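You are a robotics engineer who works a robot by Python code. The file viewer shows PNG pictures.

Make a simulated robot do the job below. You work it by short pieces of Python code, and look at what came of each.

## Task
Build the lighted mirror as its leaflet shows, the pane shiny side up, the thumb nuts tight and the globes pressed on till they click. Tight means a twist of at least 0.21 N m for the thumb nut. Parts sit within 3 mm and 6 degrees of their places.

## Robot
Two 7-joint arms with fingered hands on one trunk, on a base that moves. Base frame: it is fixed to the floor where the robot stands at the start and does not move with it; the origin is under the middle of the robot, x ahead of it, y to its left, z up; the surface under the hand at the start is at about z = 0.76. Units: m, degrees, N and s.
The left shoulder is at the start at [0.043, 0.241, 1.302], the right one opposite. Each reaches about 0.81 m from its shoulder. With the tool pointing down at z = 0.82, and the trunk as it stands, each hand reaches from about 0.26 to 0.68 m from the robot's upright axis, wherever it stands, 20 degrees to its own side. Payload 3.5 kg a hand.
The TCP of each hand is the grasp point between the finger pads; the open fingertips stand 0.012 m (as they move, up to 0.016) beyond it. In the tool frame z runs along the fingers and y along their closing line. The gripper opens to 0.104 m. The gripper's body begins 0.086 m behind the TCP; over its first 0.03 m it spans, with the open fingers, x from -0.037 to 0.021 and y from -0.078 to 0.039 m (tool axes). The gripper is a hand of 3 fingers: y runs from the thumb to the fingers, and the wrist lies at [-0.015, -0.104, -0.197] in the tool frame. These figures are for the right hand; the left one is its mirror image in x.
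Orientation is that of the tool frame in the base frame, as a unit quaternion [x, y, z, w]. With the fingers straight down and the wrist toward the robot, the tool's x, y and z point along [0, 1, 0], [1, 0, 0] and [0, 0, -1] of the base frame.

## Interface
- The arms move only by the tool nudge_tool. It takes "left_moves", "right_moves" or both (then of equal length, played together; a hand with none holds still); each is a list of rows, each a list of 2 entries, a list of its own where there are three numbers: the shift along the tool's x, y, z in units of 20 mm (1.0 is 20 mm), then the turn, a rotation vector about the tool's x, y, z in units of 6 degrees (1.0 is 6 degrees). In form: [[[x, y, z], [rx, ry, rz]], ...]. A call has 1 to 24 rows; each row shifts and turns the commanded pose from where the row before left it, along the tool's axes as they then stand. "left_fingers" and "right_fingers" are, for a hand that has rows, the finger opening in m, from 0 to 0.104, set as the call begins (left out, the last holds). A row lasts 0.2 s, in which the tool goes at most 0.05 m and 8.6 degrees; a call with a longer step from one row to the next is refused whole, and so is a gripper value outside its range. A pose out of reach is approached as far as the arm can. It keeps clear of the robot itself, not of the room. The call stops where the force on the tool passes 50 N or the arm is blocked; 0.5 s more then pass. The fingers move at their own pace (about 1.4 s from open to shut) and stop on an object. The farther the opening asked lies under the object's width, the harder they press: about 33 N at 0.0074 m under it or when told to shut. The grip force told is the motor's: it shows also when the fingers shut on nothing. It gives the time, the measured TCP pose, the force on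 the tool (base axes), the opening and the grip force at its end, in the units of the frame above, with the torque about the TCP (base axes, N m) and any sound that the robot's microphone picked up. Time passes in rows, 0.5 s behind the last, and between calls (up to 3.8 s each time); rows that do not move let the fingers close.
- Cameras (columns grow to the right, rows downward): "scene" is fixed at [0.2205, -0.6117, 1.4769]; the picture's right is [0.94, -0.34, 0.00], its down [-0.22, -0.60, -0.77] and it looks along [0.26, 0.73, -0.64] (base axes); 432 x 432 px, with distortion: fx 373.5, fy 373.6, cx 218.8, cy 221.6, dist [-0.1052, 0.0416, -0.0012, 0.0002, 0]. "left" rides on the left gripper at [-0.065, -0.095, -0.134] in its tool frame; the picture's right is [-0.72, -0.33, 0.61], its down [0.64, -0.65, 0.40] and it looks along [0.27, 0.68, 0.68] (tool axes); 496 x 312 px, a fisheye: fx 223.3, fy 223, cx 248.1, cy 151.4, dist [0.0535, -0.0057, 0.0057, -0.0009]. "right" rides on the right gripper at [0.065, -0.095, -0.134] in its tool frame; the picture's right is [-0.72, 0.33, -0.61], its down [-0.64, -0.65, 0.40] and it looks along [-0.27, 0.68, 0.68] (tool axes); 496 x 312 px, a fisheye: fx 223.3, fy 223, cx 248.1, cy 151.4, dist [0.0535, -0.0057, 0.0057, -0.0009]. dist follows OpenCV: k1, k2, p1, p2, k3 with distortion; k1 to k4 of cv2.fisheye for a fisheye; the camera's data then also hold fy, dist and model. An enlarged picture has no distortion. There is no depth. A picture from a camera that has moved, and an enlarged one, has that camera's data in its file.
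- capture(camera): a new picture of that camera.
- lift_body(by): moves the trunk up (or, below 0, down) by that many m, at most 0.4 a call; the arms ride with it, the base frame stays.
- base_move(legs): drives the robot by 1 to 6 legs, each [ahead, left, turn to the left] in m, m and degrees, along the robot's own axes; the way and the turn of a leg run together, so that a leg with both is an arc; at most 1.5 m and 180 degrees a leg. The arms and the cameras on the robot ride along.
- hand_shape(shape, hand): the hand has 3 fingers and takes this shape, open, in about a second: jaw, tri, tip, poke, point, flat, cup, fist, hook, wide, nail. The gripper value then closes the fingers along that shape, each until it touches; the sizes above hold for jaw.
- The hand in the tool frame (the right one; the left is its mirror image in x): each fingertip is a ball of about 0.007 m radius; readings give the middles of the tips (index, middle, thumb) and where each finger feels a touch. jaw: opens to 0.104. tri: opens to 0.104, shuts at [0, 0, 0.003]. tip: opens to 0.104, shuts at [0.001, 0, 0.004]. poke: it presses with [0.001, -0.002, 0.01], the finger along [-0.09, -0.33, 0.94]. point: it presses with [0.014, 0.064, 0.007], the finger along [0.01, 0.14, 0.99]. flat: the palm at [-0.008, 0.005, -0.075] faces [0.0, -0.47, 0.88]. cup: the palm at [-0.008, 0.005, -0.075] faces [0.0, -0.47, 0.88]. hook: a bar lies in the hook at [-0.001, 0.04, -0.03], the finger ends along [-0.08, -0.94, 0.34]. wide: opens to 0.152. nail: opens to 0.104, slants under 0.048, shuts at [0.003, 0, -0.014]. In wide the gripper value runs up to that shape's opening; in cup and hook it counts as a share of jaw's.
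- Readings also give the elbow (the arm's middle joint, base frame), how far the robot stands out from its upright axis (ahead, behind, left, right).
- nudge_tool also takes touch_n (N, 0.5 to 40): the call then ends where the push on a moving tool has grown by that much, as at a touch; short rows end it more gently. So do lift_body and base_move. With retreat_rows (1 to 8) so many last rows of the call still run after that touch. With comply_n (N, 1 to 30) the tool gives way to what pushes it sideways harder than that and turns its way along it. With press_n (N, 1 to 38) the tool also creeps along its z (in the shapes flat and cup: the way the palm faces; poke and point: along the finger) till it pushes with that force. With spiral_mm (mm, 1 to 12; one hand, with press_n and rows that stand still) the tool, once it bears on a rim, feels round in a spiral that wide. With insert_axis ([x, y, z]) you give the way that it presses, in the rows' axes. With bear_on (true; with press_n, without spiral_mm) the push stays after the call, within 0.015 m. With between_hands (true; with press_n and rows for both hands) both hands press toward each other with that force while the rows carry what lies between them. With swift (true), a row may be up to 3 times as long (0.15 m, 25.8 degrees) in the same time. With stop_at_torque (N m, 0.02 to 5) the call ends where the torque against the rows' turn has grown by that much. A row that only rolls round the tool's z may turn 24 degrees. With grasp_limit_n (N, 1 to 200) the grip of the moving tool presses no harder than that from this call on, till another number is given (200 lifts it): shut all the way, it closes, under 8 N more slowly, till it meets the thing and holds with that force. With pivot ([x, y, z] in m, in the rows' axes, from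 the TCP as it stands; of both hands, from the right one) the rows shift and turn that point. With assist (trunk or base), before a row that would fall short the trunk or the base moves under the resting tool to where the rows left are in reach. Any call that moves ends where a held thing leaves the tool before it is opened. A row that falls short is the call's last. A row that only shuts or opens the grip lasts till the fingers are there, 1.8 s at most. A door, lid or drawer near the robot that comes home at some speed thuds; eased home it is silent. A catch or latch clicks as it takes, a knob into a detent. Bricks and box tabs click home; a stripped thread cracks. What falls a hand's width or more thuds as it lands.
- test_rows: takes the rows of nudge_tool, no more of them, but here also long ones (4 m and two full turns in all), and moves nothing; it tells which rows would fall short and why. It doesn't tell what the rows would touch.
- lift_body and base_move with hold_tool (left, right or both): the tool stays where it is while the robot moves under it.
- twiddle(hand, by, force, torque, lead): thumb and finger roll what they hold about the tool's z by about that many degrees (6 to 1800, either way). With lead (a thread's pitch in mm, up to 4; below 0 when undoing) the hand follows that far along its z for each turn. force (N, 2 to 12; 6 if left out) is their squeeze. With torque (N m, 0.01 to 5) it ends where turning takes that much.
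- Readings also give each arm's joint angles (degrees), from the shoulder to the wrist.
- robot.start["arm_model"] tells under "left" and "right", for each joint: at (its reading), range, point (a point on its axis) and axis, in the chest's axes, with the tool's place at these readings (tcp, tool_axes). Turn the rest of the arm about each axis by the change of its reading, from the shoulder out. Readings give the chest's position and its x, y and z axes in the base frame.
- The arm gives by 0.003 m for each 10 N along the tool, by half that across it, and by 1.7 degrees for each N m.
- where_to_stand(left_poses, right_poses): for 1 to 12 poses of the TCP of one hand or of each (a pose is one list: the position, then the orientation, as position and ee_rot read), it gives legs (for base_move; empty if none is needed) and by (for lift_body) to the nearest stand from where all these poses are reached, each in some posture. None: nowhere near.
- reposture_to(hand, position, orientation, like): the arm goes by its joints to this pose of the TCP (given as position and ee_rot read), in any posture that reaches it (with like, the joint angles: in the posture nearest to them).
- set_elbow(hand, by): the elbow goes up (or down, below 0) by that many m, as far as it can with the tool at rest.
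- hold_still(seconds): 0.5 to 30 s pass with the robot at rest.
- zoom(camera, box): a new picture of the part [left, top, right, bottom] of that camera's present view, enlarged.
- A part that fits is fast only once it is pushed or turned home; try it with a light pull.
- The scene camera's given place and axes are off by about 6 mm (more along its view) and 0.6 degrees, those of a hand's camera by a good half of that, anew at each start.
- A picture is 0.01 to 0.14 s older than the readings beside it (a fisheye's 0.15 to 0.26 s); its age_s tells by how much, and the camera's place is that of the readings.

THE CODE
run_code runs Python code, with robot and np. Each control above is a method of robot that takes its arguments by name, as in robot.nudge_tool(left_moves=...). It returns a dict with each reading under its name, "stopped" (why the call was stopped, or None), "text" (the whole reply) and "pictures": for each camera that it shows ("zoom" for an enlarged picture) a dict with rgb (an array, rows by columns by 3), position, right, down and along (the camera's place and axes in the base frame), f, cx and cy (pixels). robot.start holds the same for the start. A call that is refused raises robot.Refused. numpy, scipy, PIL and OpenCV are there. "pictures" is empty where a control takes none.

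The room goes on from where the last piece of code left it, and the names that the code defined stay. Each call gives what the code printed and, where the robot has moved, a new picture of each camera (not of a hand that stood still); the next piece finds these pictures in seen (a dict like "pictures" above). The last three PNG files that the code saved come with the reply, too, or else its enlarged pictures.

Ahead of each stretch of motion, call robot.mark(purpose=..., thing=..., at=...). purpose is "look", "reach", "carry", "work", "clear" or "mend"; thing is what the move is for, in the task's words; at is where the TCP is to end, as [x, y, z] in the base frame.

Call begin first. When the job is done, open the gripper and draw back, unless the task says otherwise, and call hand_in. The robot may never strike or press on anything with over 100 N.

Request:
begin()

```text
The code runs in /workdir/runs/start0.
time_s: 0.0
left_position: [0.4041, 0.3048, 1.0672]
left_ee_rot: [0.707, 0.707, -0.001, 0.0]
left_force: [-0.6, -0.4, -1.2]
left_moment: [-0.02, 0.01, -0.04]
left_grip_width: 0.1039
left_gripper_force: 0.0
left_shape: jaw
left_fingertips: [[-0.0058, 0.0584, 0.0031], [0.0116, 0.0591, 0.0038], [0.0002, -0.0587, 0.0023]]
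left_joint angles: [15.9, 38.3, 1.2, 135.9, 36.0, -103.3, 26.5]
left_elbow: [0.1216, 0.4283, 1.078]
right_position: [0.4665, -0.0707, 1.079]
right_ee_rot: [0.708, 0.707, 0.0, 0.0]
right_force: [-0.2, 0.7, 0.1]
right_moment: [-0.02, -0.02, -0.02]
right_grip_width: 0.1035
right_gripper_force: 0.1
right_shape: jaw
right_fingertips: [[0.0059, 0.0582, 0.0018], [-0.0112, 0.0587, 0.0037], [0.0004, -0.0591, 0.0016]]
right_joint angles: [41.4, 4.2, -35.7, 116.0, 4.3, -114.1, 37.5]
right_elbow: [0.2459, -0.2451, 1.0778]
trunk travel left (down, up): [-0.398, 0.356]
robot x, y, heading: [0.0021, -0.0015, -0.1]
stands out: [0.543, 0.24, 0.502, 0.315]
chest position: [0.0239, 0.0003, 1.3036]
chest axes: [[0.998, 0.0, -0.0626], [0.0, 1.0, 0.0], [0.0626, 0.0, 0.998]]
at 0 s; pictures: scene, right, left
```

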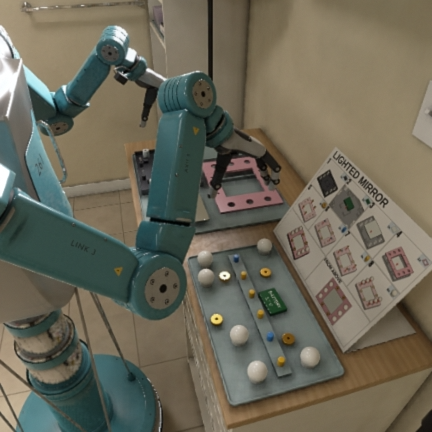

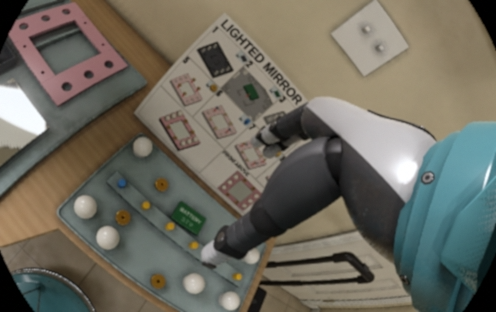

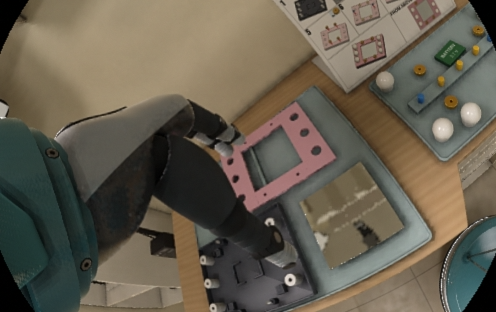

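```python
from PIL import Image
import cv2, json
print(robot.start.keys())
print({k:(v if k!='rgb' else v.shape) for k,v in robot.start['pictures']['scene'].items()})
r=robot.zoom(camera='scene', box=[270,140,432,355])
print(r.keys()); print(r['text'])
p=r['pictures']['zoom']; print({k:(v if k!='rgb' else v.shape) for k,v in p.items()})
Image.fromarray(p['rgb']).save('leaf.png')
```

```text
dict_keys(['stopped', 'text', 'time_s', 'left_position', 'left_ee_rot', 'left_force', 'left_moment', 'left_grip_width', 'left_gripper_force', 'left_shape', 'left_fingertips', 'left_joint angles', 'left_elbow', 'right_position', 'right_ee_rot', 'right_force', 'right_moment', 'right_grip_width', 'right_gripper_force', 'right_shape', 'right_fingertips', 'right_joint angles', 'right_elbow', 'trunk travel left (down, up)', 'robot x, y, heading', 'stands out', 'chest position', 'chest axes', 'pictures', 'arm_model'])
{'position': array([ 0.2205, -0.6117,  1.4769]), 'right': array([ 0.9394, -0.3429,  0.    ]), 'down': array([-0.2179, -0.597 , -0.7721]), 'along': array([ 0.2647,  0.7253, -0.6355]), 'f': 373.5, 'cx': 218.8, 'cy': 221.6, 'fy': 373.6, 'dist': array([-0.1052,  0.0416, -0.0012,  0.0002,  0.    ]), 'model': 'radial', 'age_s': 0.035, 'rgb': (432, 432, 3)}
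dict_keys(['stopped', 'text', '1.93 times; it has an f, cx and cy of its own', 'pictures'])
1.93 times; it has an f, cx and cy of its own
{'position': array([ 0.2205, -0.6117,  1.4769]), 'right': array([ 0.9394, -0.3429,  0.    ]), 'down': array([-0.2179, -0.597 , -0.7721]), 'along': array([ 0.2647,  0.7253, -0.6355]), 'f': 720.9, 'cx': -20.2, 'cy': 162.6, 'age_s': 0.035, 'rgb': (432, 432, 3)}
at 0 s; pictures: leaf.png
```

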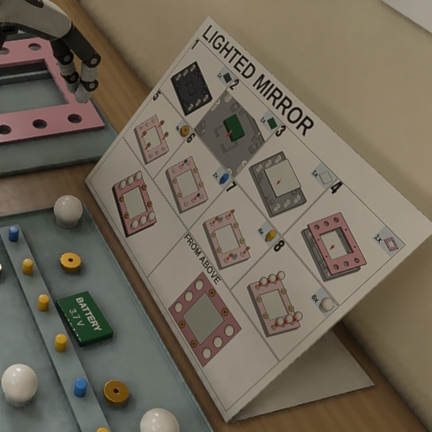

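```python
def cam_ray(p,u,v):
    u=np.asarray(u,float); v=np.asarray(v,float)
    if p.get('model') is None:
        x=(u-p['cx'])/p['f']; y=(v-p['cy'])/p.get('fy',p['f'])
    else:
        K=np.array([[p['f'],0,p['cx']],[0,p['fy'],p['cy']],[0,0,1]])
        pts=np.stack([u.ravel(),v.ravel()],-1).reshape(-1,1,2)
        if p['model']=='radial':
            o=cv2.undistortPoints(pts,K,np.array(p['dist'],float))
        else:
            o=cv2.fisheye.undistortPoints(pts,K,np.array(p['dist'],float)[:4].reshape(4,1))
        x=o[:,0,0].reshape(u.shape); y=o[:,0,1].reshape(u.shape)
    d=x[...,None]*np.array(p['right'])+y[...,None]*np.array(p['down'])+np.array(p['along'])
    return d/np.linalg.norm(d,axis=-1,keepdims=True)
def on_z(p,u,v,z):
    d=cam_ray(p,u,v); o=np.array(p['position']); t=(z-o[2])/d[...,2]
    return o+d*t[...,None]
def proj(p,P):
    P=np.asarray(P,float); q=P-np.array(p['position'])
    X=q@np.array(p['right']); Y=q@np.array(p['down']); Z=q@np.array(p['along'])
    m=p.get('model')
    if m is None:
        Zs=np.where(Z>1e-4,Z,1e-4)
        return np.stack([p['cx']+p['f']*X/Zs,p['cy']+p.get('fy',p['f'])*Y/Zs],-1)
    k=p['dist']
    if m=='radial':
        x=X/Z;y=Y/Z;r2=x*x+y*y;s=1+k[0]*r2+k[1]*r2*r2+k[4]*r2**3
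        xd=x*s+2*k[2]*x*y+k[3]*(r2+2*x*x); yd=y*s+k[2]*(r2+2*y*y)+2*k[3]*x*y
    else:
        r=np.hypot(X,Y); th=np.arctan2(r,Z); td=th*(1+k[0]*th**2+k[1]*th**4+k[2]*th**6+k[3]*th**8)
        xd=td*X/np.maximum(r,1e-9); yd=td*Y/np.maximum(r,1e-9)
    return np.stack([p['cx']+p['f']*xd,p['cy']+p['fy']*yd],-1)
def zoom(cam,box):
    return robot.zoom(camera=cam,box=[int(b) for b in box])['pictures']['zoom']
def mosaic(cam,box,step=60,size=72):
    out=[]
    W,H=(432,432) if cam=='scene' else (496,312)
    xs=list(range(box[0],max(box[2]-size,box[0])+step,step)); ys=list(range(box[1],max(box[3]-size,box[1])+step,step))
    for x in xs:
        for y in ys:
            x0=min(x,W-size); y0=min(y,H-size)
            out.append(zoom(cam,[x0,y0,x0+size,y0+size]))
    return out
def render(ps,P):
    img=np.zeros(P.shape[:2]+(3,),np.float32); w=np.zeros(P.shape[:2],np.float32)
    for p in ps:
        uv=proj(p,P).astype(np.float32); h,wd=p['rgb'].shape[:2]
        ww=np.clip(np.minimum(np.minimum(uv[...,0],wd-1-uv[...,0]),np.minimum(uv[...,1],h-1-uv[...,1])),0,30)
        s=cv2.remap(p['rgb'],uv[...,0],uv[...,1],cv2.INTER_CUBIC)
        img+=s*ww[...,None]; w+=ww
    return (img/np.maximum(w,1e-6)[...,None]).clip(0,255).astype(np.uint8)
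S0=robot.start['pictures']['scene']
leafs=mosaic('scene',[270,140,432,355])
print(len(leafs), leafs[0]['rgb'].shape, leafs[0]['f'])
# corners in the first zoom
cs=np.array([[209,16],[455,243],[225,421],[85,180]],float)
# use homography in the zoom picture
Hm=cv2.getPerspectiveTransform(np.float32([[0,0],[1400,0],[1400,1100],[0,1100]]),np.float32(cs))
gx,gy=np.meshgrid(np.arange(1400),np.arange(1100))
uv=cv2.perspectiveTransform(np.stack([gx,gy],-1).reshape(-1,1,2).astype(np.float32),Hm).reshape(1100,1400,2)
P=np.array(p['position'])+cam_ray(p,uv[...,0],uv[...,1])
L=render(leafs,P)
Image.fromarray(L).save('leaf.png')
```

```text
12 (432, 432, 3) 2186.3
at 0 s; pictures: leaf.png
```

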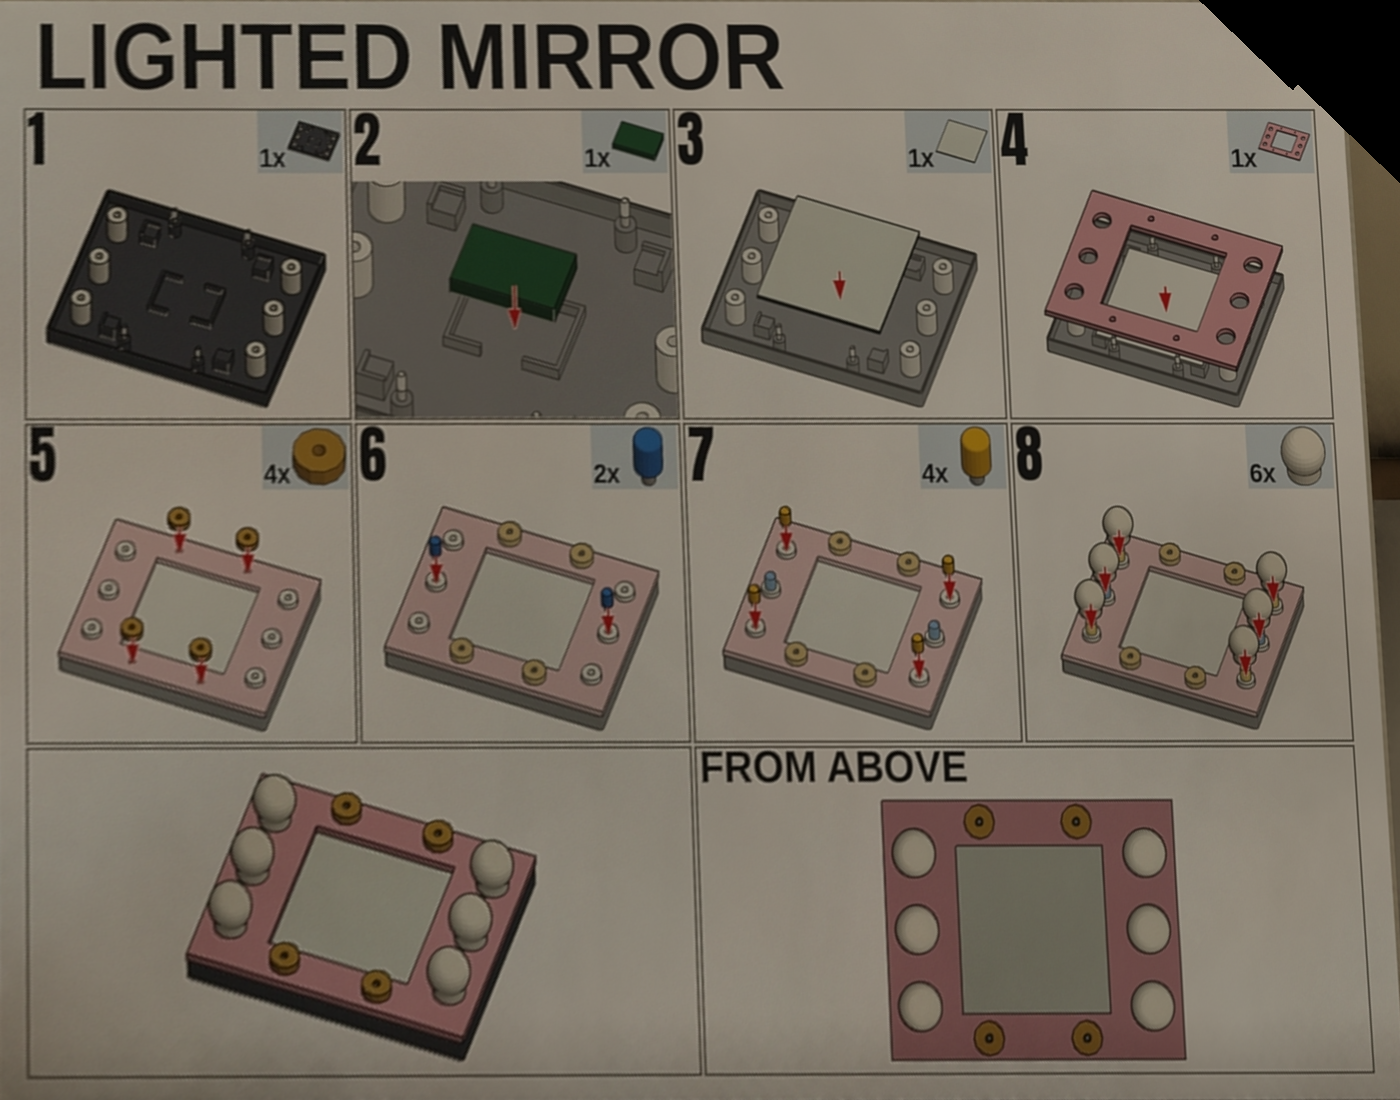

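```python
Image.fromarray(L[100:430,0:700]).resize((1680,792),Image.LANCZOS).save('a.png')
Ls0=mosaic('left',[170,70,440,312],step=60,size=80)
print(Ls0[0]['rgb'].shape,Ls0[0]['f'],Ls0[0]['along'])
def ortho(ps,xr,yr,z,res=0.0005,grid=0.05,gain=1.0):
    # picture: up = +x, right = -y
    xs=np.arange(xr[1],xr[0],-res); ys=np.arange(yr[1],yr[0],-res)
    Y,X=np.meshgrid(ys,xs)
    img=render(ps,np.stack([X,Y,np.full_like(X,z)],-1))
    img=np.ascontiguousarray((255*(img/255.)**(1/gain)).astype(np.uint8))
    if grid:
        for x in np.arange(np.ceil(xr[0]/grid)*grid,xr[1],grid):
            r=int(round((xr[1]-x)/res)); cv2.line(img,(0,r),(12,r),(0,255,0),1); cv2.putText(img,'%.3f'%x,(14,r+4),0,0.4,(0,255,0),1)
            for y in np.arange(np.ceil(yr[0]/grid)*grid,yr[1],grid):
                c=int(round((yr[1]-y)/res)); cv2.drawMarker(img,(c,r),(0,255,0),cv2.MARKER_CROSS,5,1)
        for y in np.arange(np.ceil(yr[0]/grid)*grid,yr[1],grid):
            c=int(round((yr[1]-y)/res)); cv2.line(img,(c,0),(c,12),(0,255,0),1); cv2.putText(img,'%.3f'%y,(c-18,24),0,0.4,(0,255,0),1)
    return img
def save(img,n): Image.fromarray(img).save(n)
save(ortho(Ls0,(0.25,0.75),(-0.05,0.6),0.765,gain=1.3),'b.png')
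Ss0=mosaic('scene',[120,135,350,410],step=60,size=72)
save(ortho(Ss0,(0.2,0.75),(-0.5,0.6),0.765,res=0.0007,gain=1.3),'c.png')
```

```text
(496, 496, 3) 1280.1 [ 0.6841  0.2689 -0.678 ]
at 0 s; pictures: a.png, b.png, c.png
```

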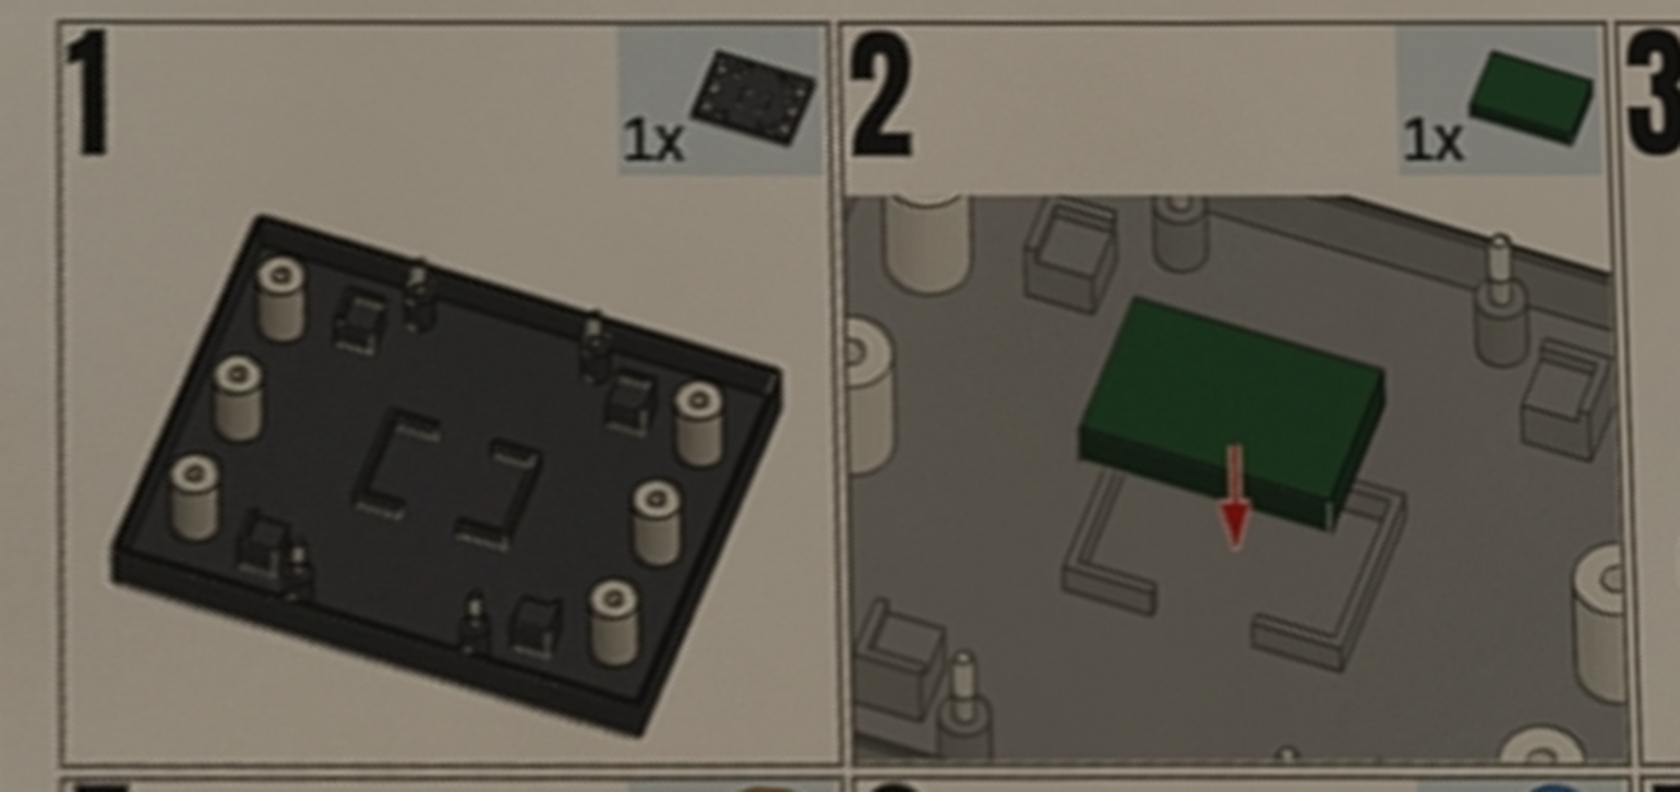

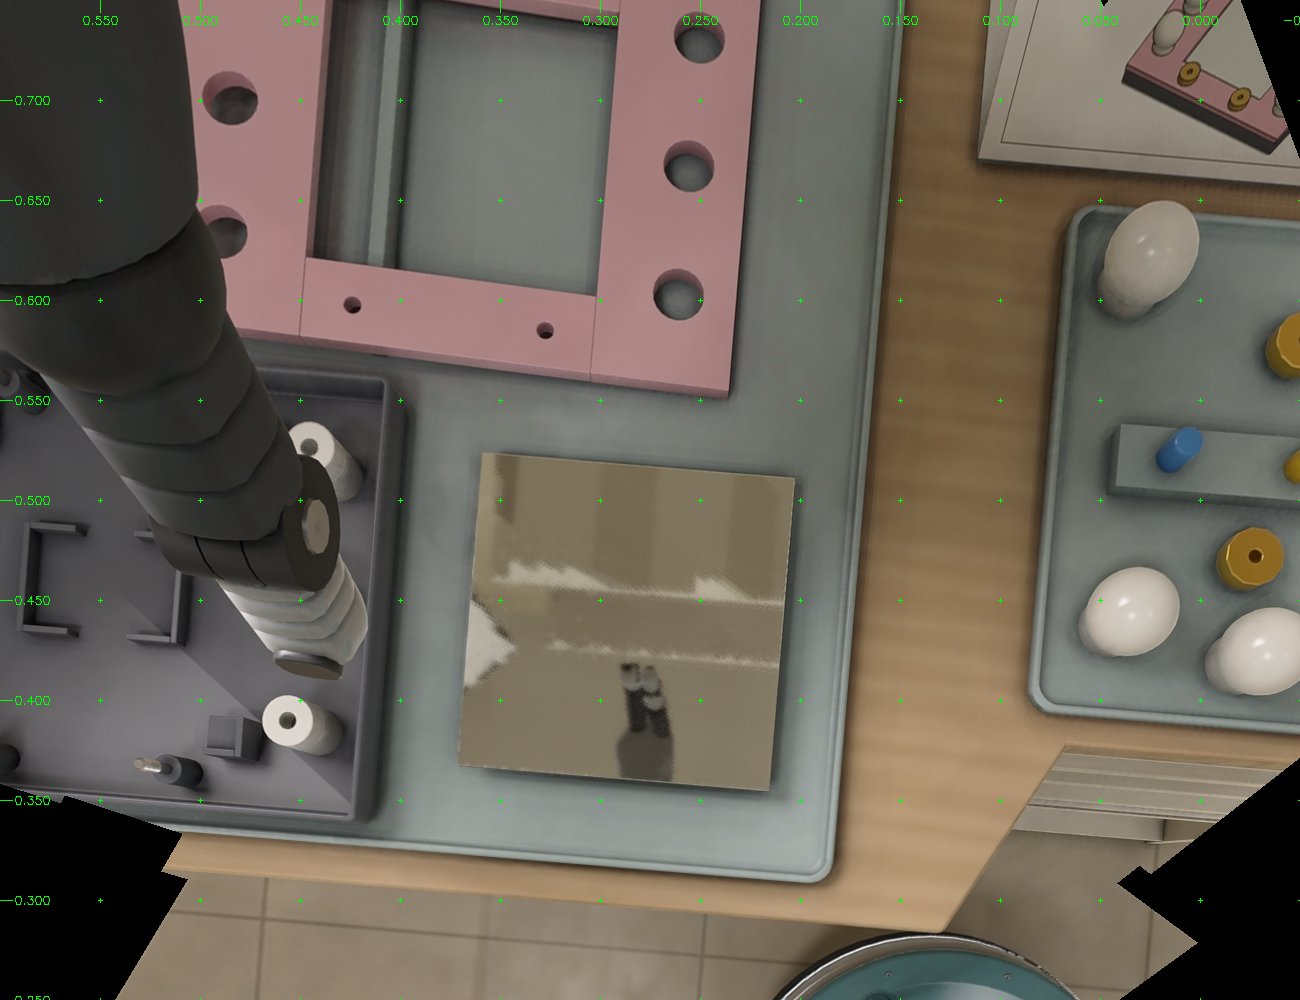

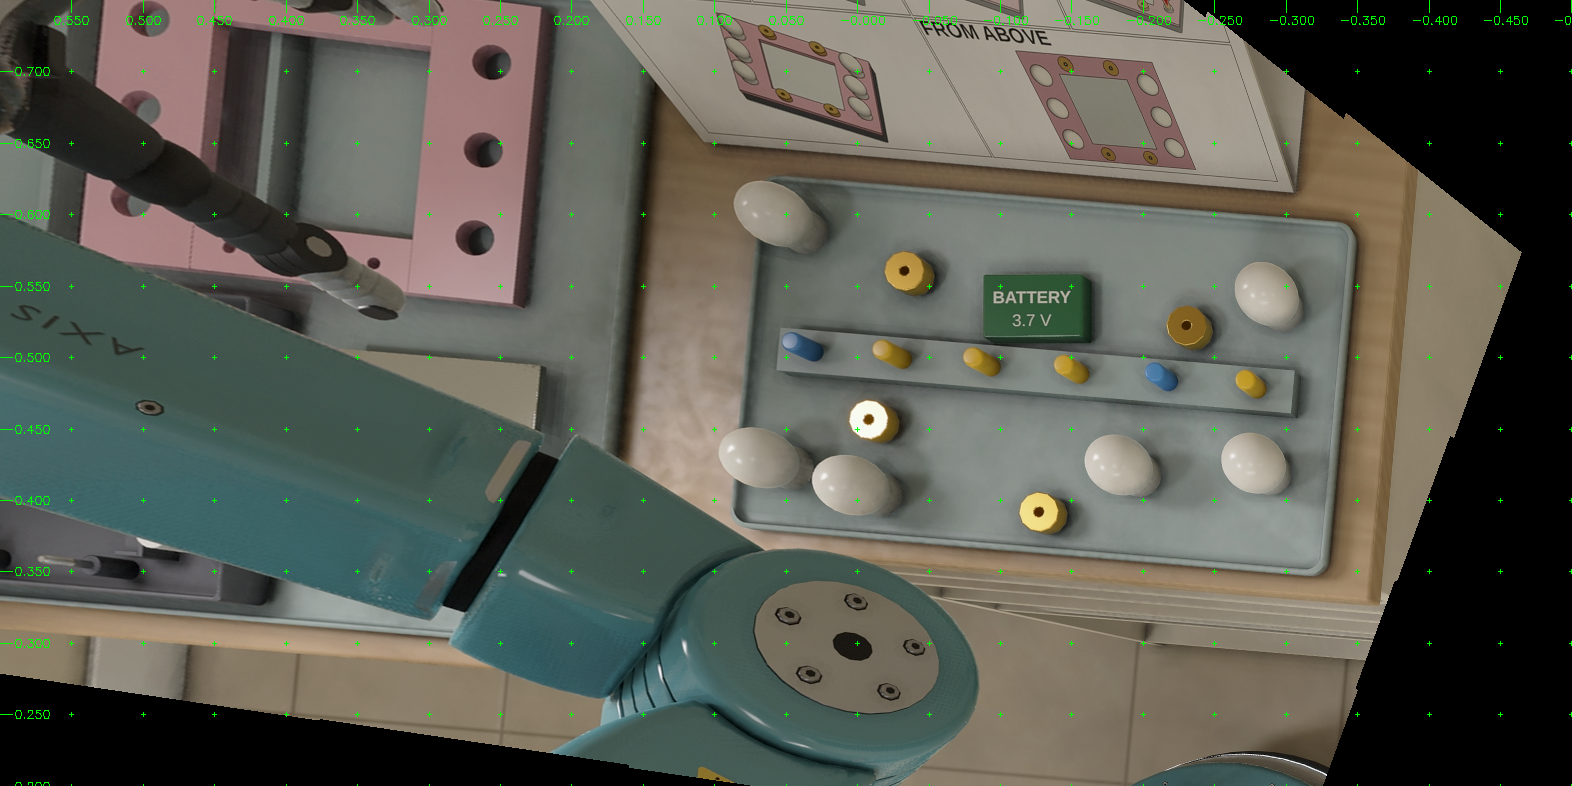

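```python
Rs0=mosaic('right',[0,0,300,312],step=60,size=80)
Ls0=mosaic('left',[160,0,496,312],step=60,size=80)
save(ortho(Rs0,(0.28,0.85),(-0.4,0.55),0.765,res=0.0006,gain=1.3),'a.png')
save(ortho(Ls0,(0.28,0.85),(-0.3,0.75),0.765,res=0.0007,gain=1.3),'b.png')
z=zoom('scene',[115,125,295,260]); save(cv2.resize(z['rgb'],None,fx=2.5,fy=2.5,interpolation=cv2.INTER_CUBIC),'c.png')
print(robot.start['arm_model'])
print(robot.start['pictures']['left']['position'],robot.start['pictures']['right']['position'])
```

```text
{'left': {'at': [15.91, 38.33, 1.2, 135.9, 36.0, -103.27, 26.48], 'range': [[-66.0, 170.0], [-23.0, 147.0], [-147.0, 147.0], [2.0, 144.0], [-164.0, 164.0], [-115.0, 115.0], [-172.0, 172.0]], 'point': [[0.02, 0.1735, 0.0], [0.02, 0.2405, 0.0], [0.0395, 0.2966, -0.0683], [0.1124, 0.428, -0.2193], [0.1821, 0.4021, -0.1624], [0.279, 0.32, -0.0221], [0.3148, 0.32, -0.0639]], 'axis': [[0.0, -1.0, 0.0], [0.9617, 0.0, 0.274], [-0.215, -0.6202, 0.7544], [0.19, -0.7843, -0.5906], [-0.5122, 0.434, -0.7411], [-0.3386, -0.8951, -0.2902], [-0.6507, 0.0, 0.7594]], 'slides': [False, False, False, False, False, False, False], 'tcp': [0.3956, 0.3049, -0.2125], 'tool_axes': [[0.0, 1.0, 0.0], [0.998, 0.0, 0.0627], [0.0627, 0.0, -0.998]]}, 'right': {'at': [41.37, 4.21, -35.73, 115.99, 4.26, -114.12, 37.47], 'range': [[-66.0, 170.0], [-23.0, 147.0], [-147.0, 147.0], [2.0, 144.0], [-164.0, 164.0], [-115.0, 115.0], [-172.0, 172.0]], 'point': [[0.02, -0.1735, 0.0], [0.02, -0.2405, 0.0], [0.0796, -0.2472, -0.0677], [0.2371, -0.2459, -0.2112], [0.2875, -0.191, -0.1546], [0.3413, -0.0858, -0.0067], [0.377, -0.0858, -0.0485]], 'axis': [[0.0, -1.0, 0.0], [-0.7504, 0.0, -0.661], [0.6592, -0.0734, -0.7484], [0.3989, -0.8095, 0.4307], [0.2841, 0.5557, 0.7813], [0.4626, -0.7932, 0.3959], [0.6503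, 0.0001, -0.7597]], 'slides': [False, False, False, False, False, False, False], 'tcp': [0.4578, -0.0707, -0.1971], 'tool_axes': [[-0.0006, 1.0, -0.0004], [0.9981, 0.0006, 0.0622], [0.0622, -0.0004, -0.9981]]}}
[0.3099 0.2403 1.2008] [ 0.3731 -0.0066  1.2147]
at 0 s; pictures: a.png, b.png, c.png
```

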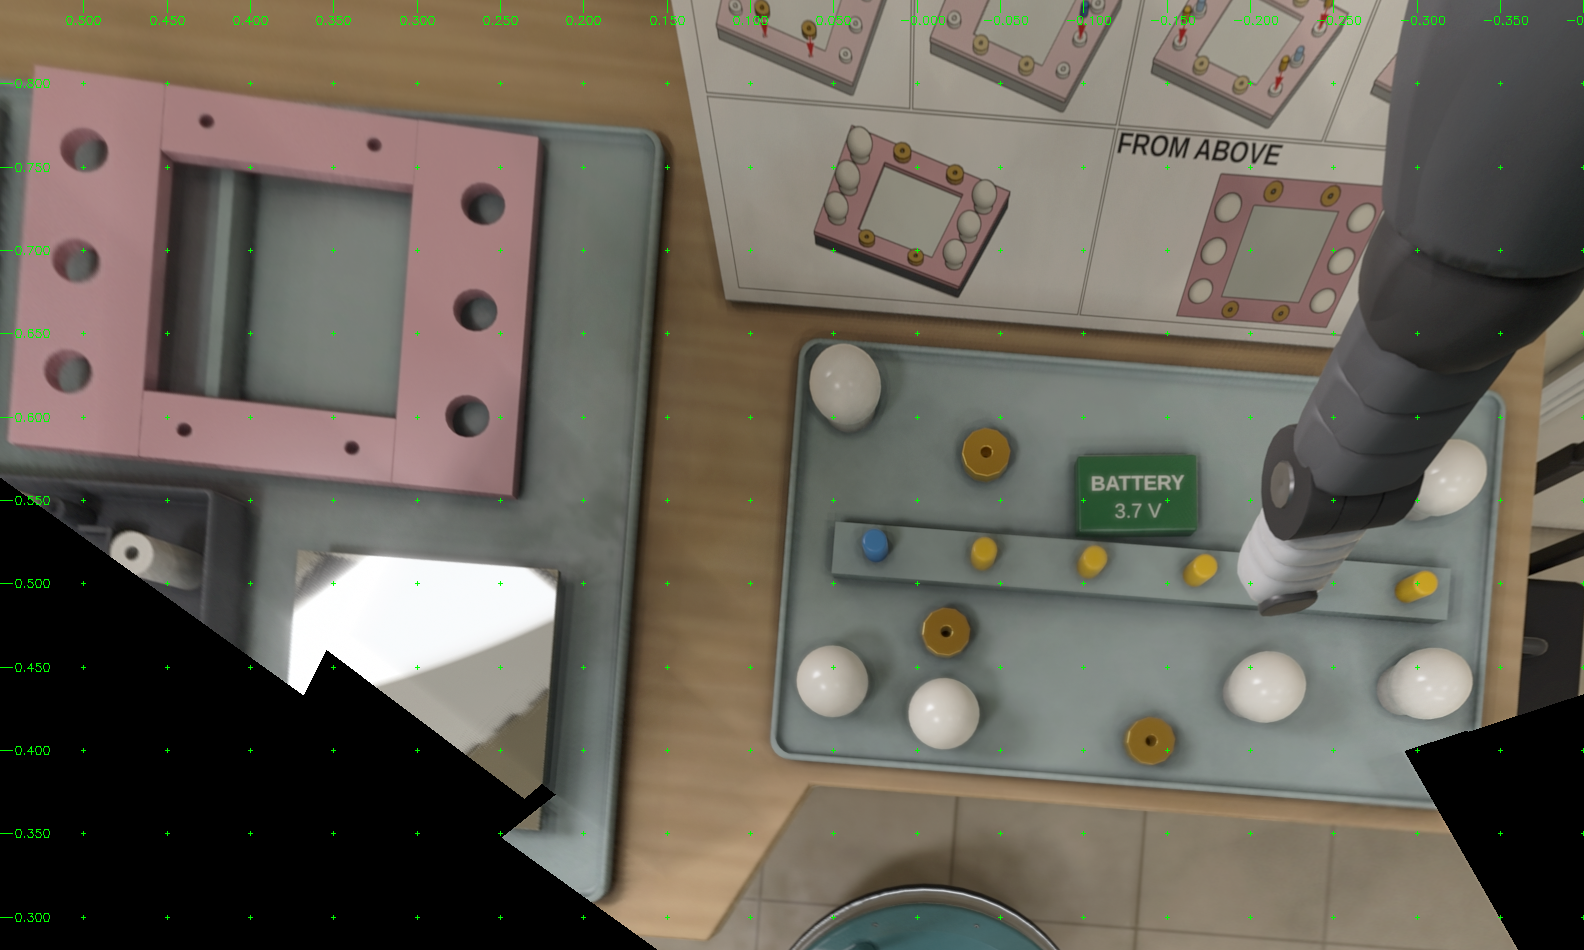

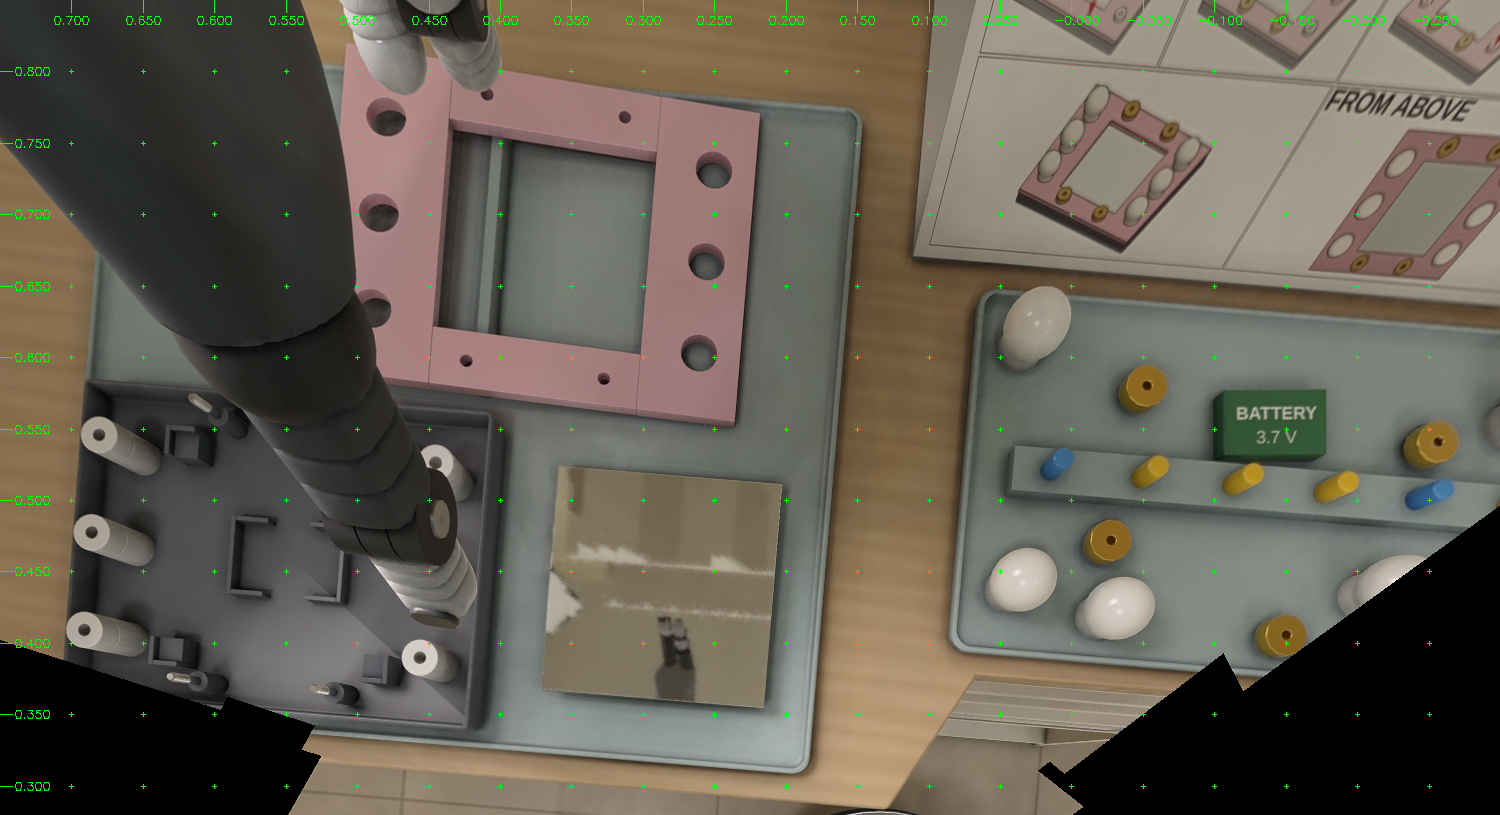

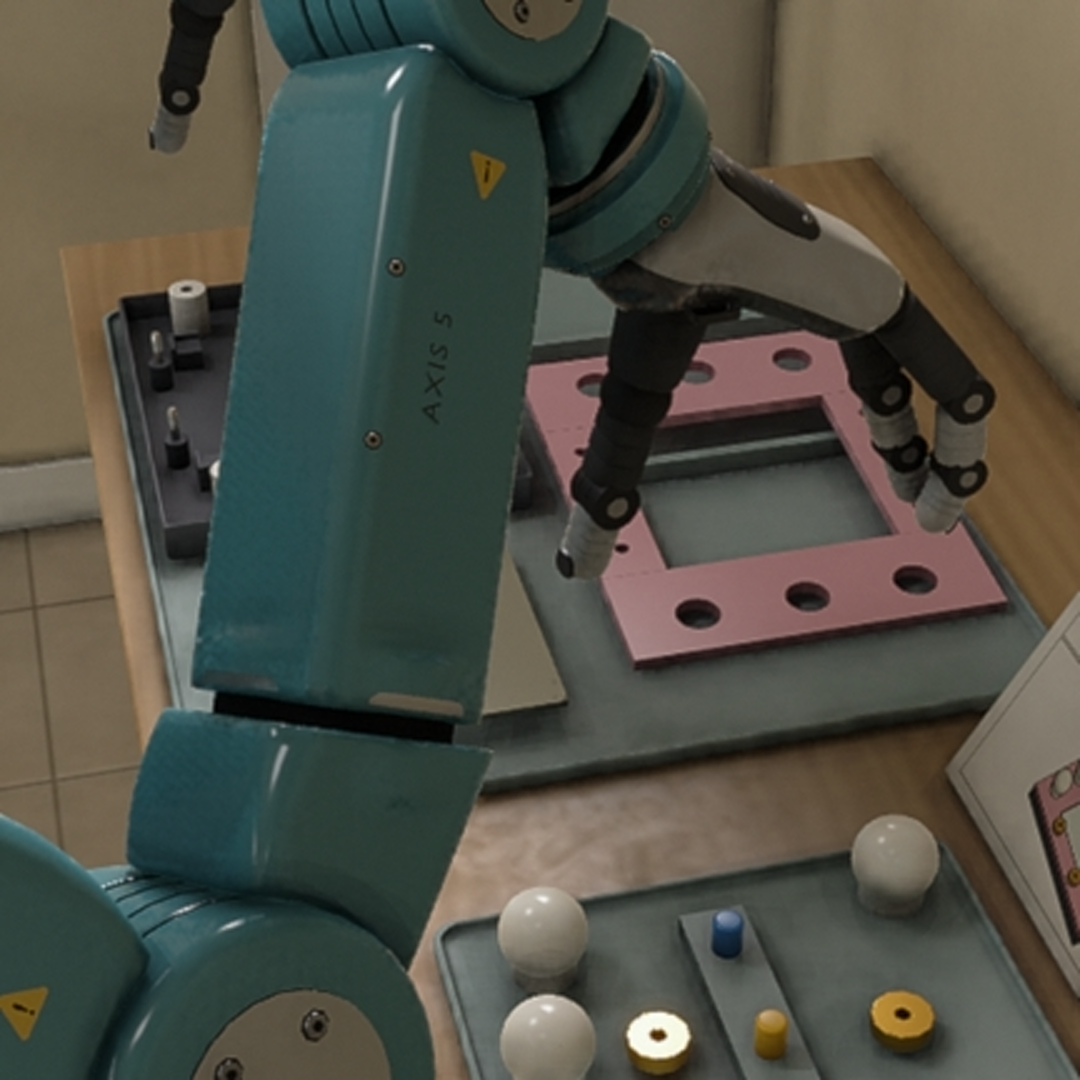

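```python
def view(ps,P0,size,n=900,gain=1.3,up=(0,0,1)):
    # virtual camera from ps[0] position looking at P0; size = field width in m at P0
    o=np.array(ps[0]['position']); a=np.array(P0)-o; dist=np.linalg.norm(a); a/=dist
    r=np.cross(a,up); r/=np.linalg.norm(r); d=np.cross(a,r)
    f=n*dist/size
    q={'position':o,'right':r,'down':d,'along':a,'f':f,'cx':(n-1)/2,'cy':(n-1)/2}
    gx,gy=np.meshgrid(np.arange(n),np.arange(n))
    img=render(ps,o+cam_ray(q,gx,gy))
    q['rgb']=np.ascontiguousarray((255*(img/255.)**(1/gain)).astype(np.uint8))
    return q
a=view(Ss0,(0.66,0.42,0.78),0.45,1000); save(a['rgb'],'a.png')
b=view(Rs0,(0.66,0.42,0.78),0.45,1000); save(b['rgb'],'b.png')
c=view(Ss0,(0.5,-0.12,0.78),0.45,1200); save(c['rgb'],'c.png')
```

```text
at 0 s; pictures: a.png, b.png, c.png
```

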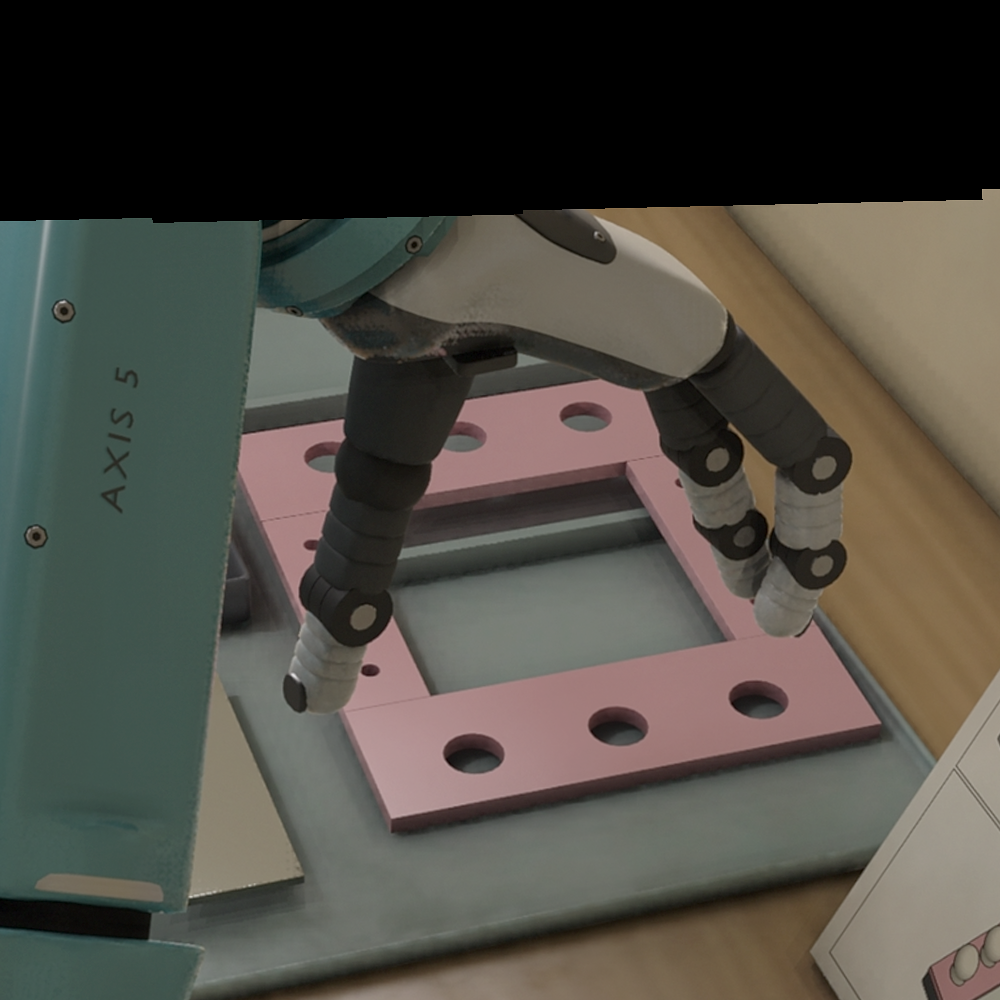

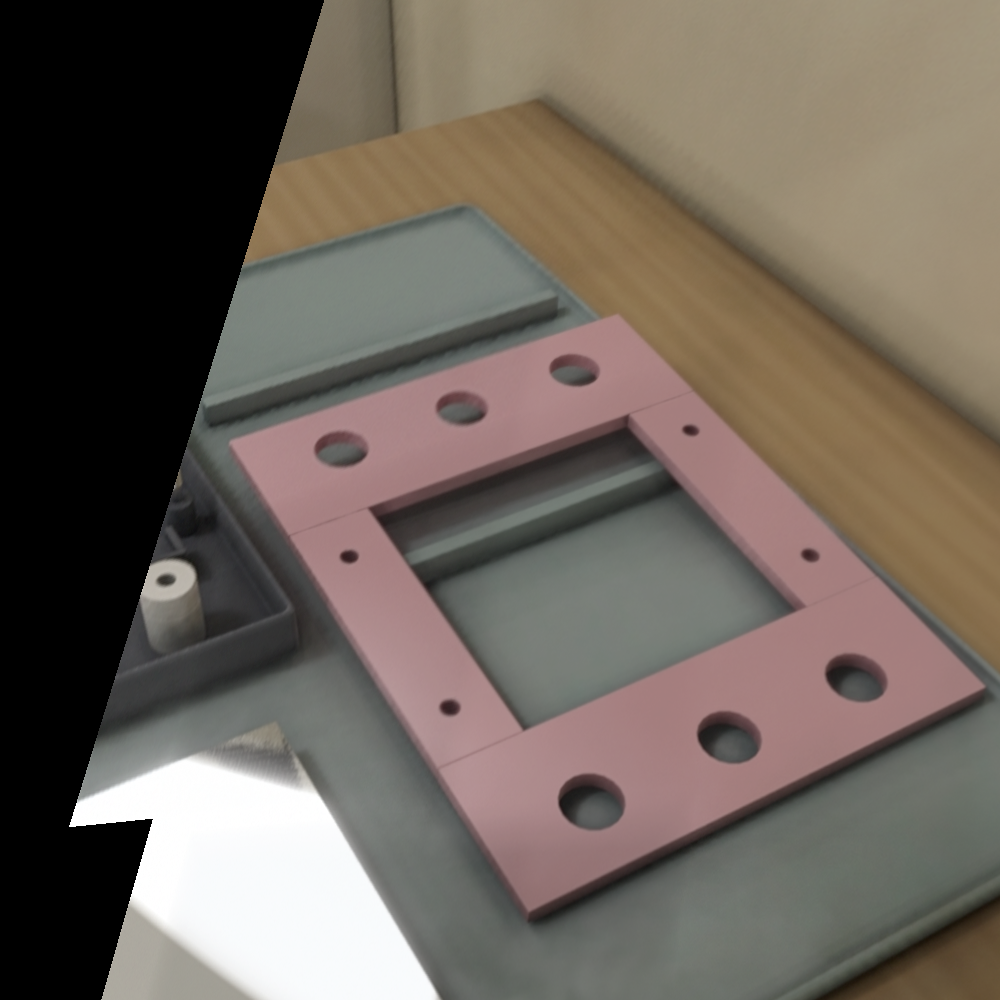

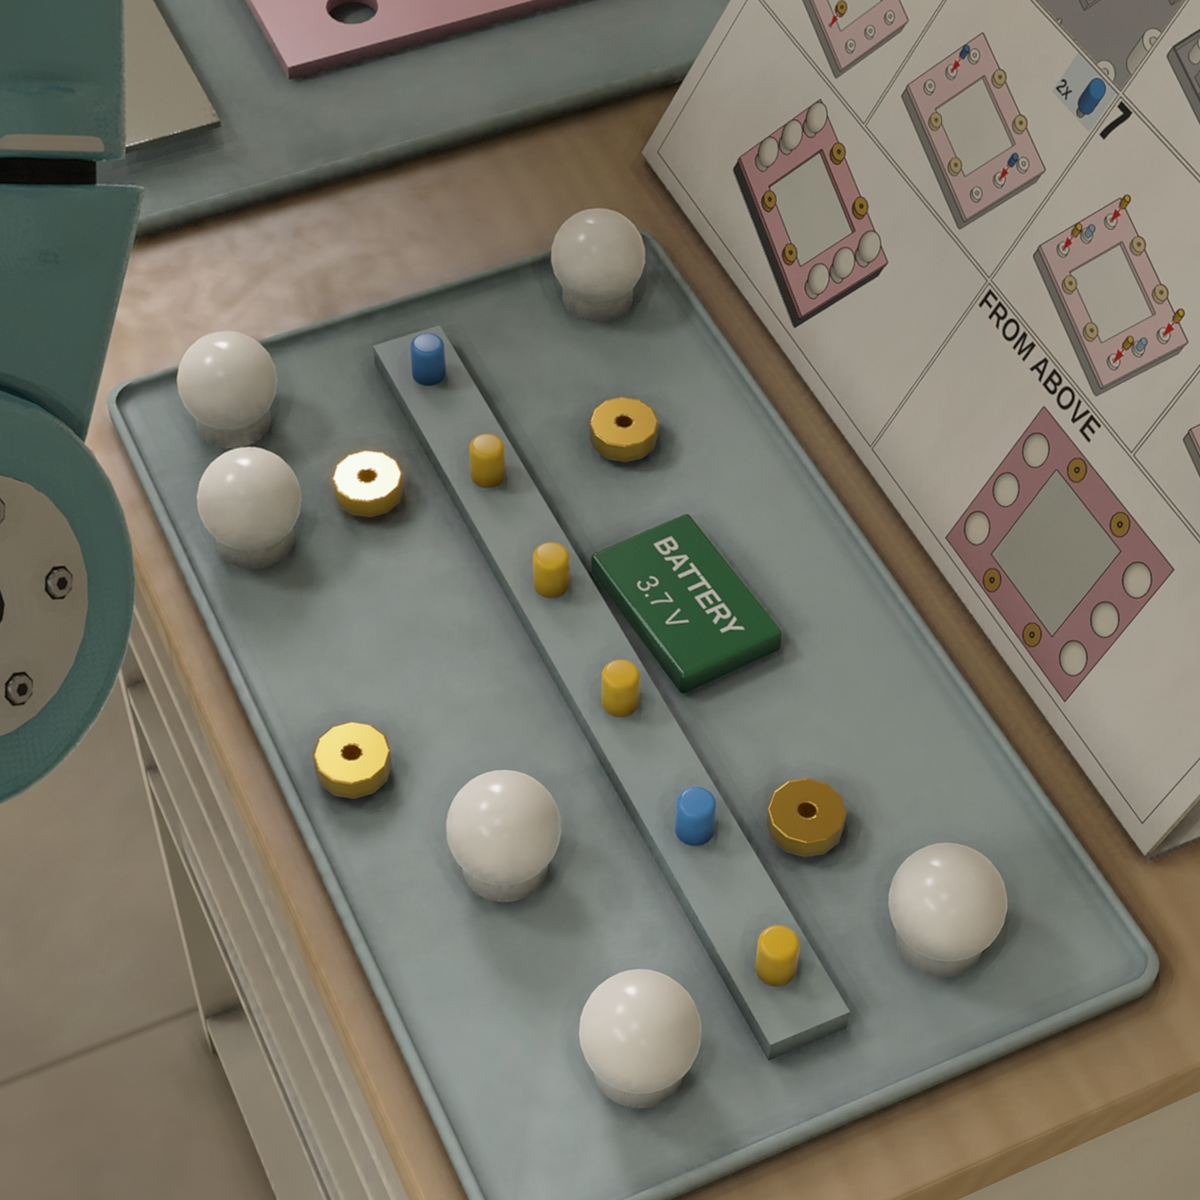

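```python
from scipy.spatial.transform import Rotation as Rot
from scipy.optimize import least_squares
def mosaic(cam,box,step=64,size=80):
    out=[]
    W,H=(432,432) if cam=='scene' else (496,312)
    if cam=='scene': step,size=min(step,60),72
    xs=list(range(box[0],max(box[2]-size,box[0])+step,step)); ys=list(range(box[1],max(box[3]-size,box[1])+step,step))
    done=set()
    for x in xs:
        for y in ys:
            x0=max(0,min(x,W-size)); y0=max(0,min(y,H-size))
            if (x0,y0) in done: continue
            done.add((x0,y0)); out.append(zoom(cam,[x0,y0,x0+size,y0+size]))
    return out
Ss0=mosaic('scene',[110,110,432,420])
Rs0=mosaic('right',[0,0,330,312])
def sheet(imgs,cols,labels=None):
    h=max(i.shape[0] for i in imgs); w=max(i.shape[1] for i in imgs); rows=(len(imgs)+cols-1)//cols
    out=np.zeros((rows*h,cols*w,3),np.uint8)
    for k,i in enumerate(imgs):
        i=i.copy()
        if labels: cv2.putText(i,labels[k],(3,14),0,0.5,(0,255,0),1)
        out[(k//cols)*h:(k//cols)*h+i.shape[0],(k%cols)*w:(k%cols)*w+i.shape[1]]=i
    return out
a=view(Ss0,(0.43,0.29,0.78),0.25,700);b=view(Rs0,(0.43,0.29,0.78),0.25,700);c=view(Ls0,(0.43,0.29,0.78),0.25,700)
save(sheet([a['rgb'],b['rgb'],c['rgb']],3),'a.png')
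d=view(Ls0,(0.46,0.55,0.78),0.33,1300,gain=1.6); save(d['rgb'],'b.png')
e=view(Ss0,(0.44,0.55,0.78),0.33,1000,gain=1.6); save(e['rgb'],'c.png')
```

```text
at 0 s; pictures: b.png, c.png
```

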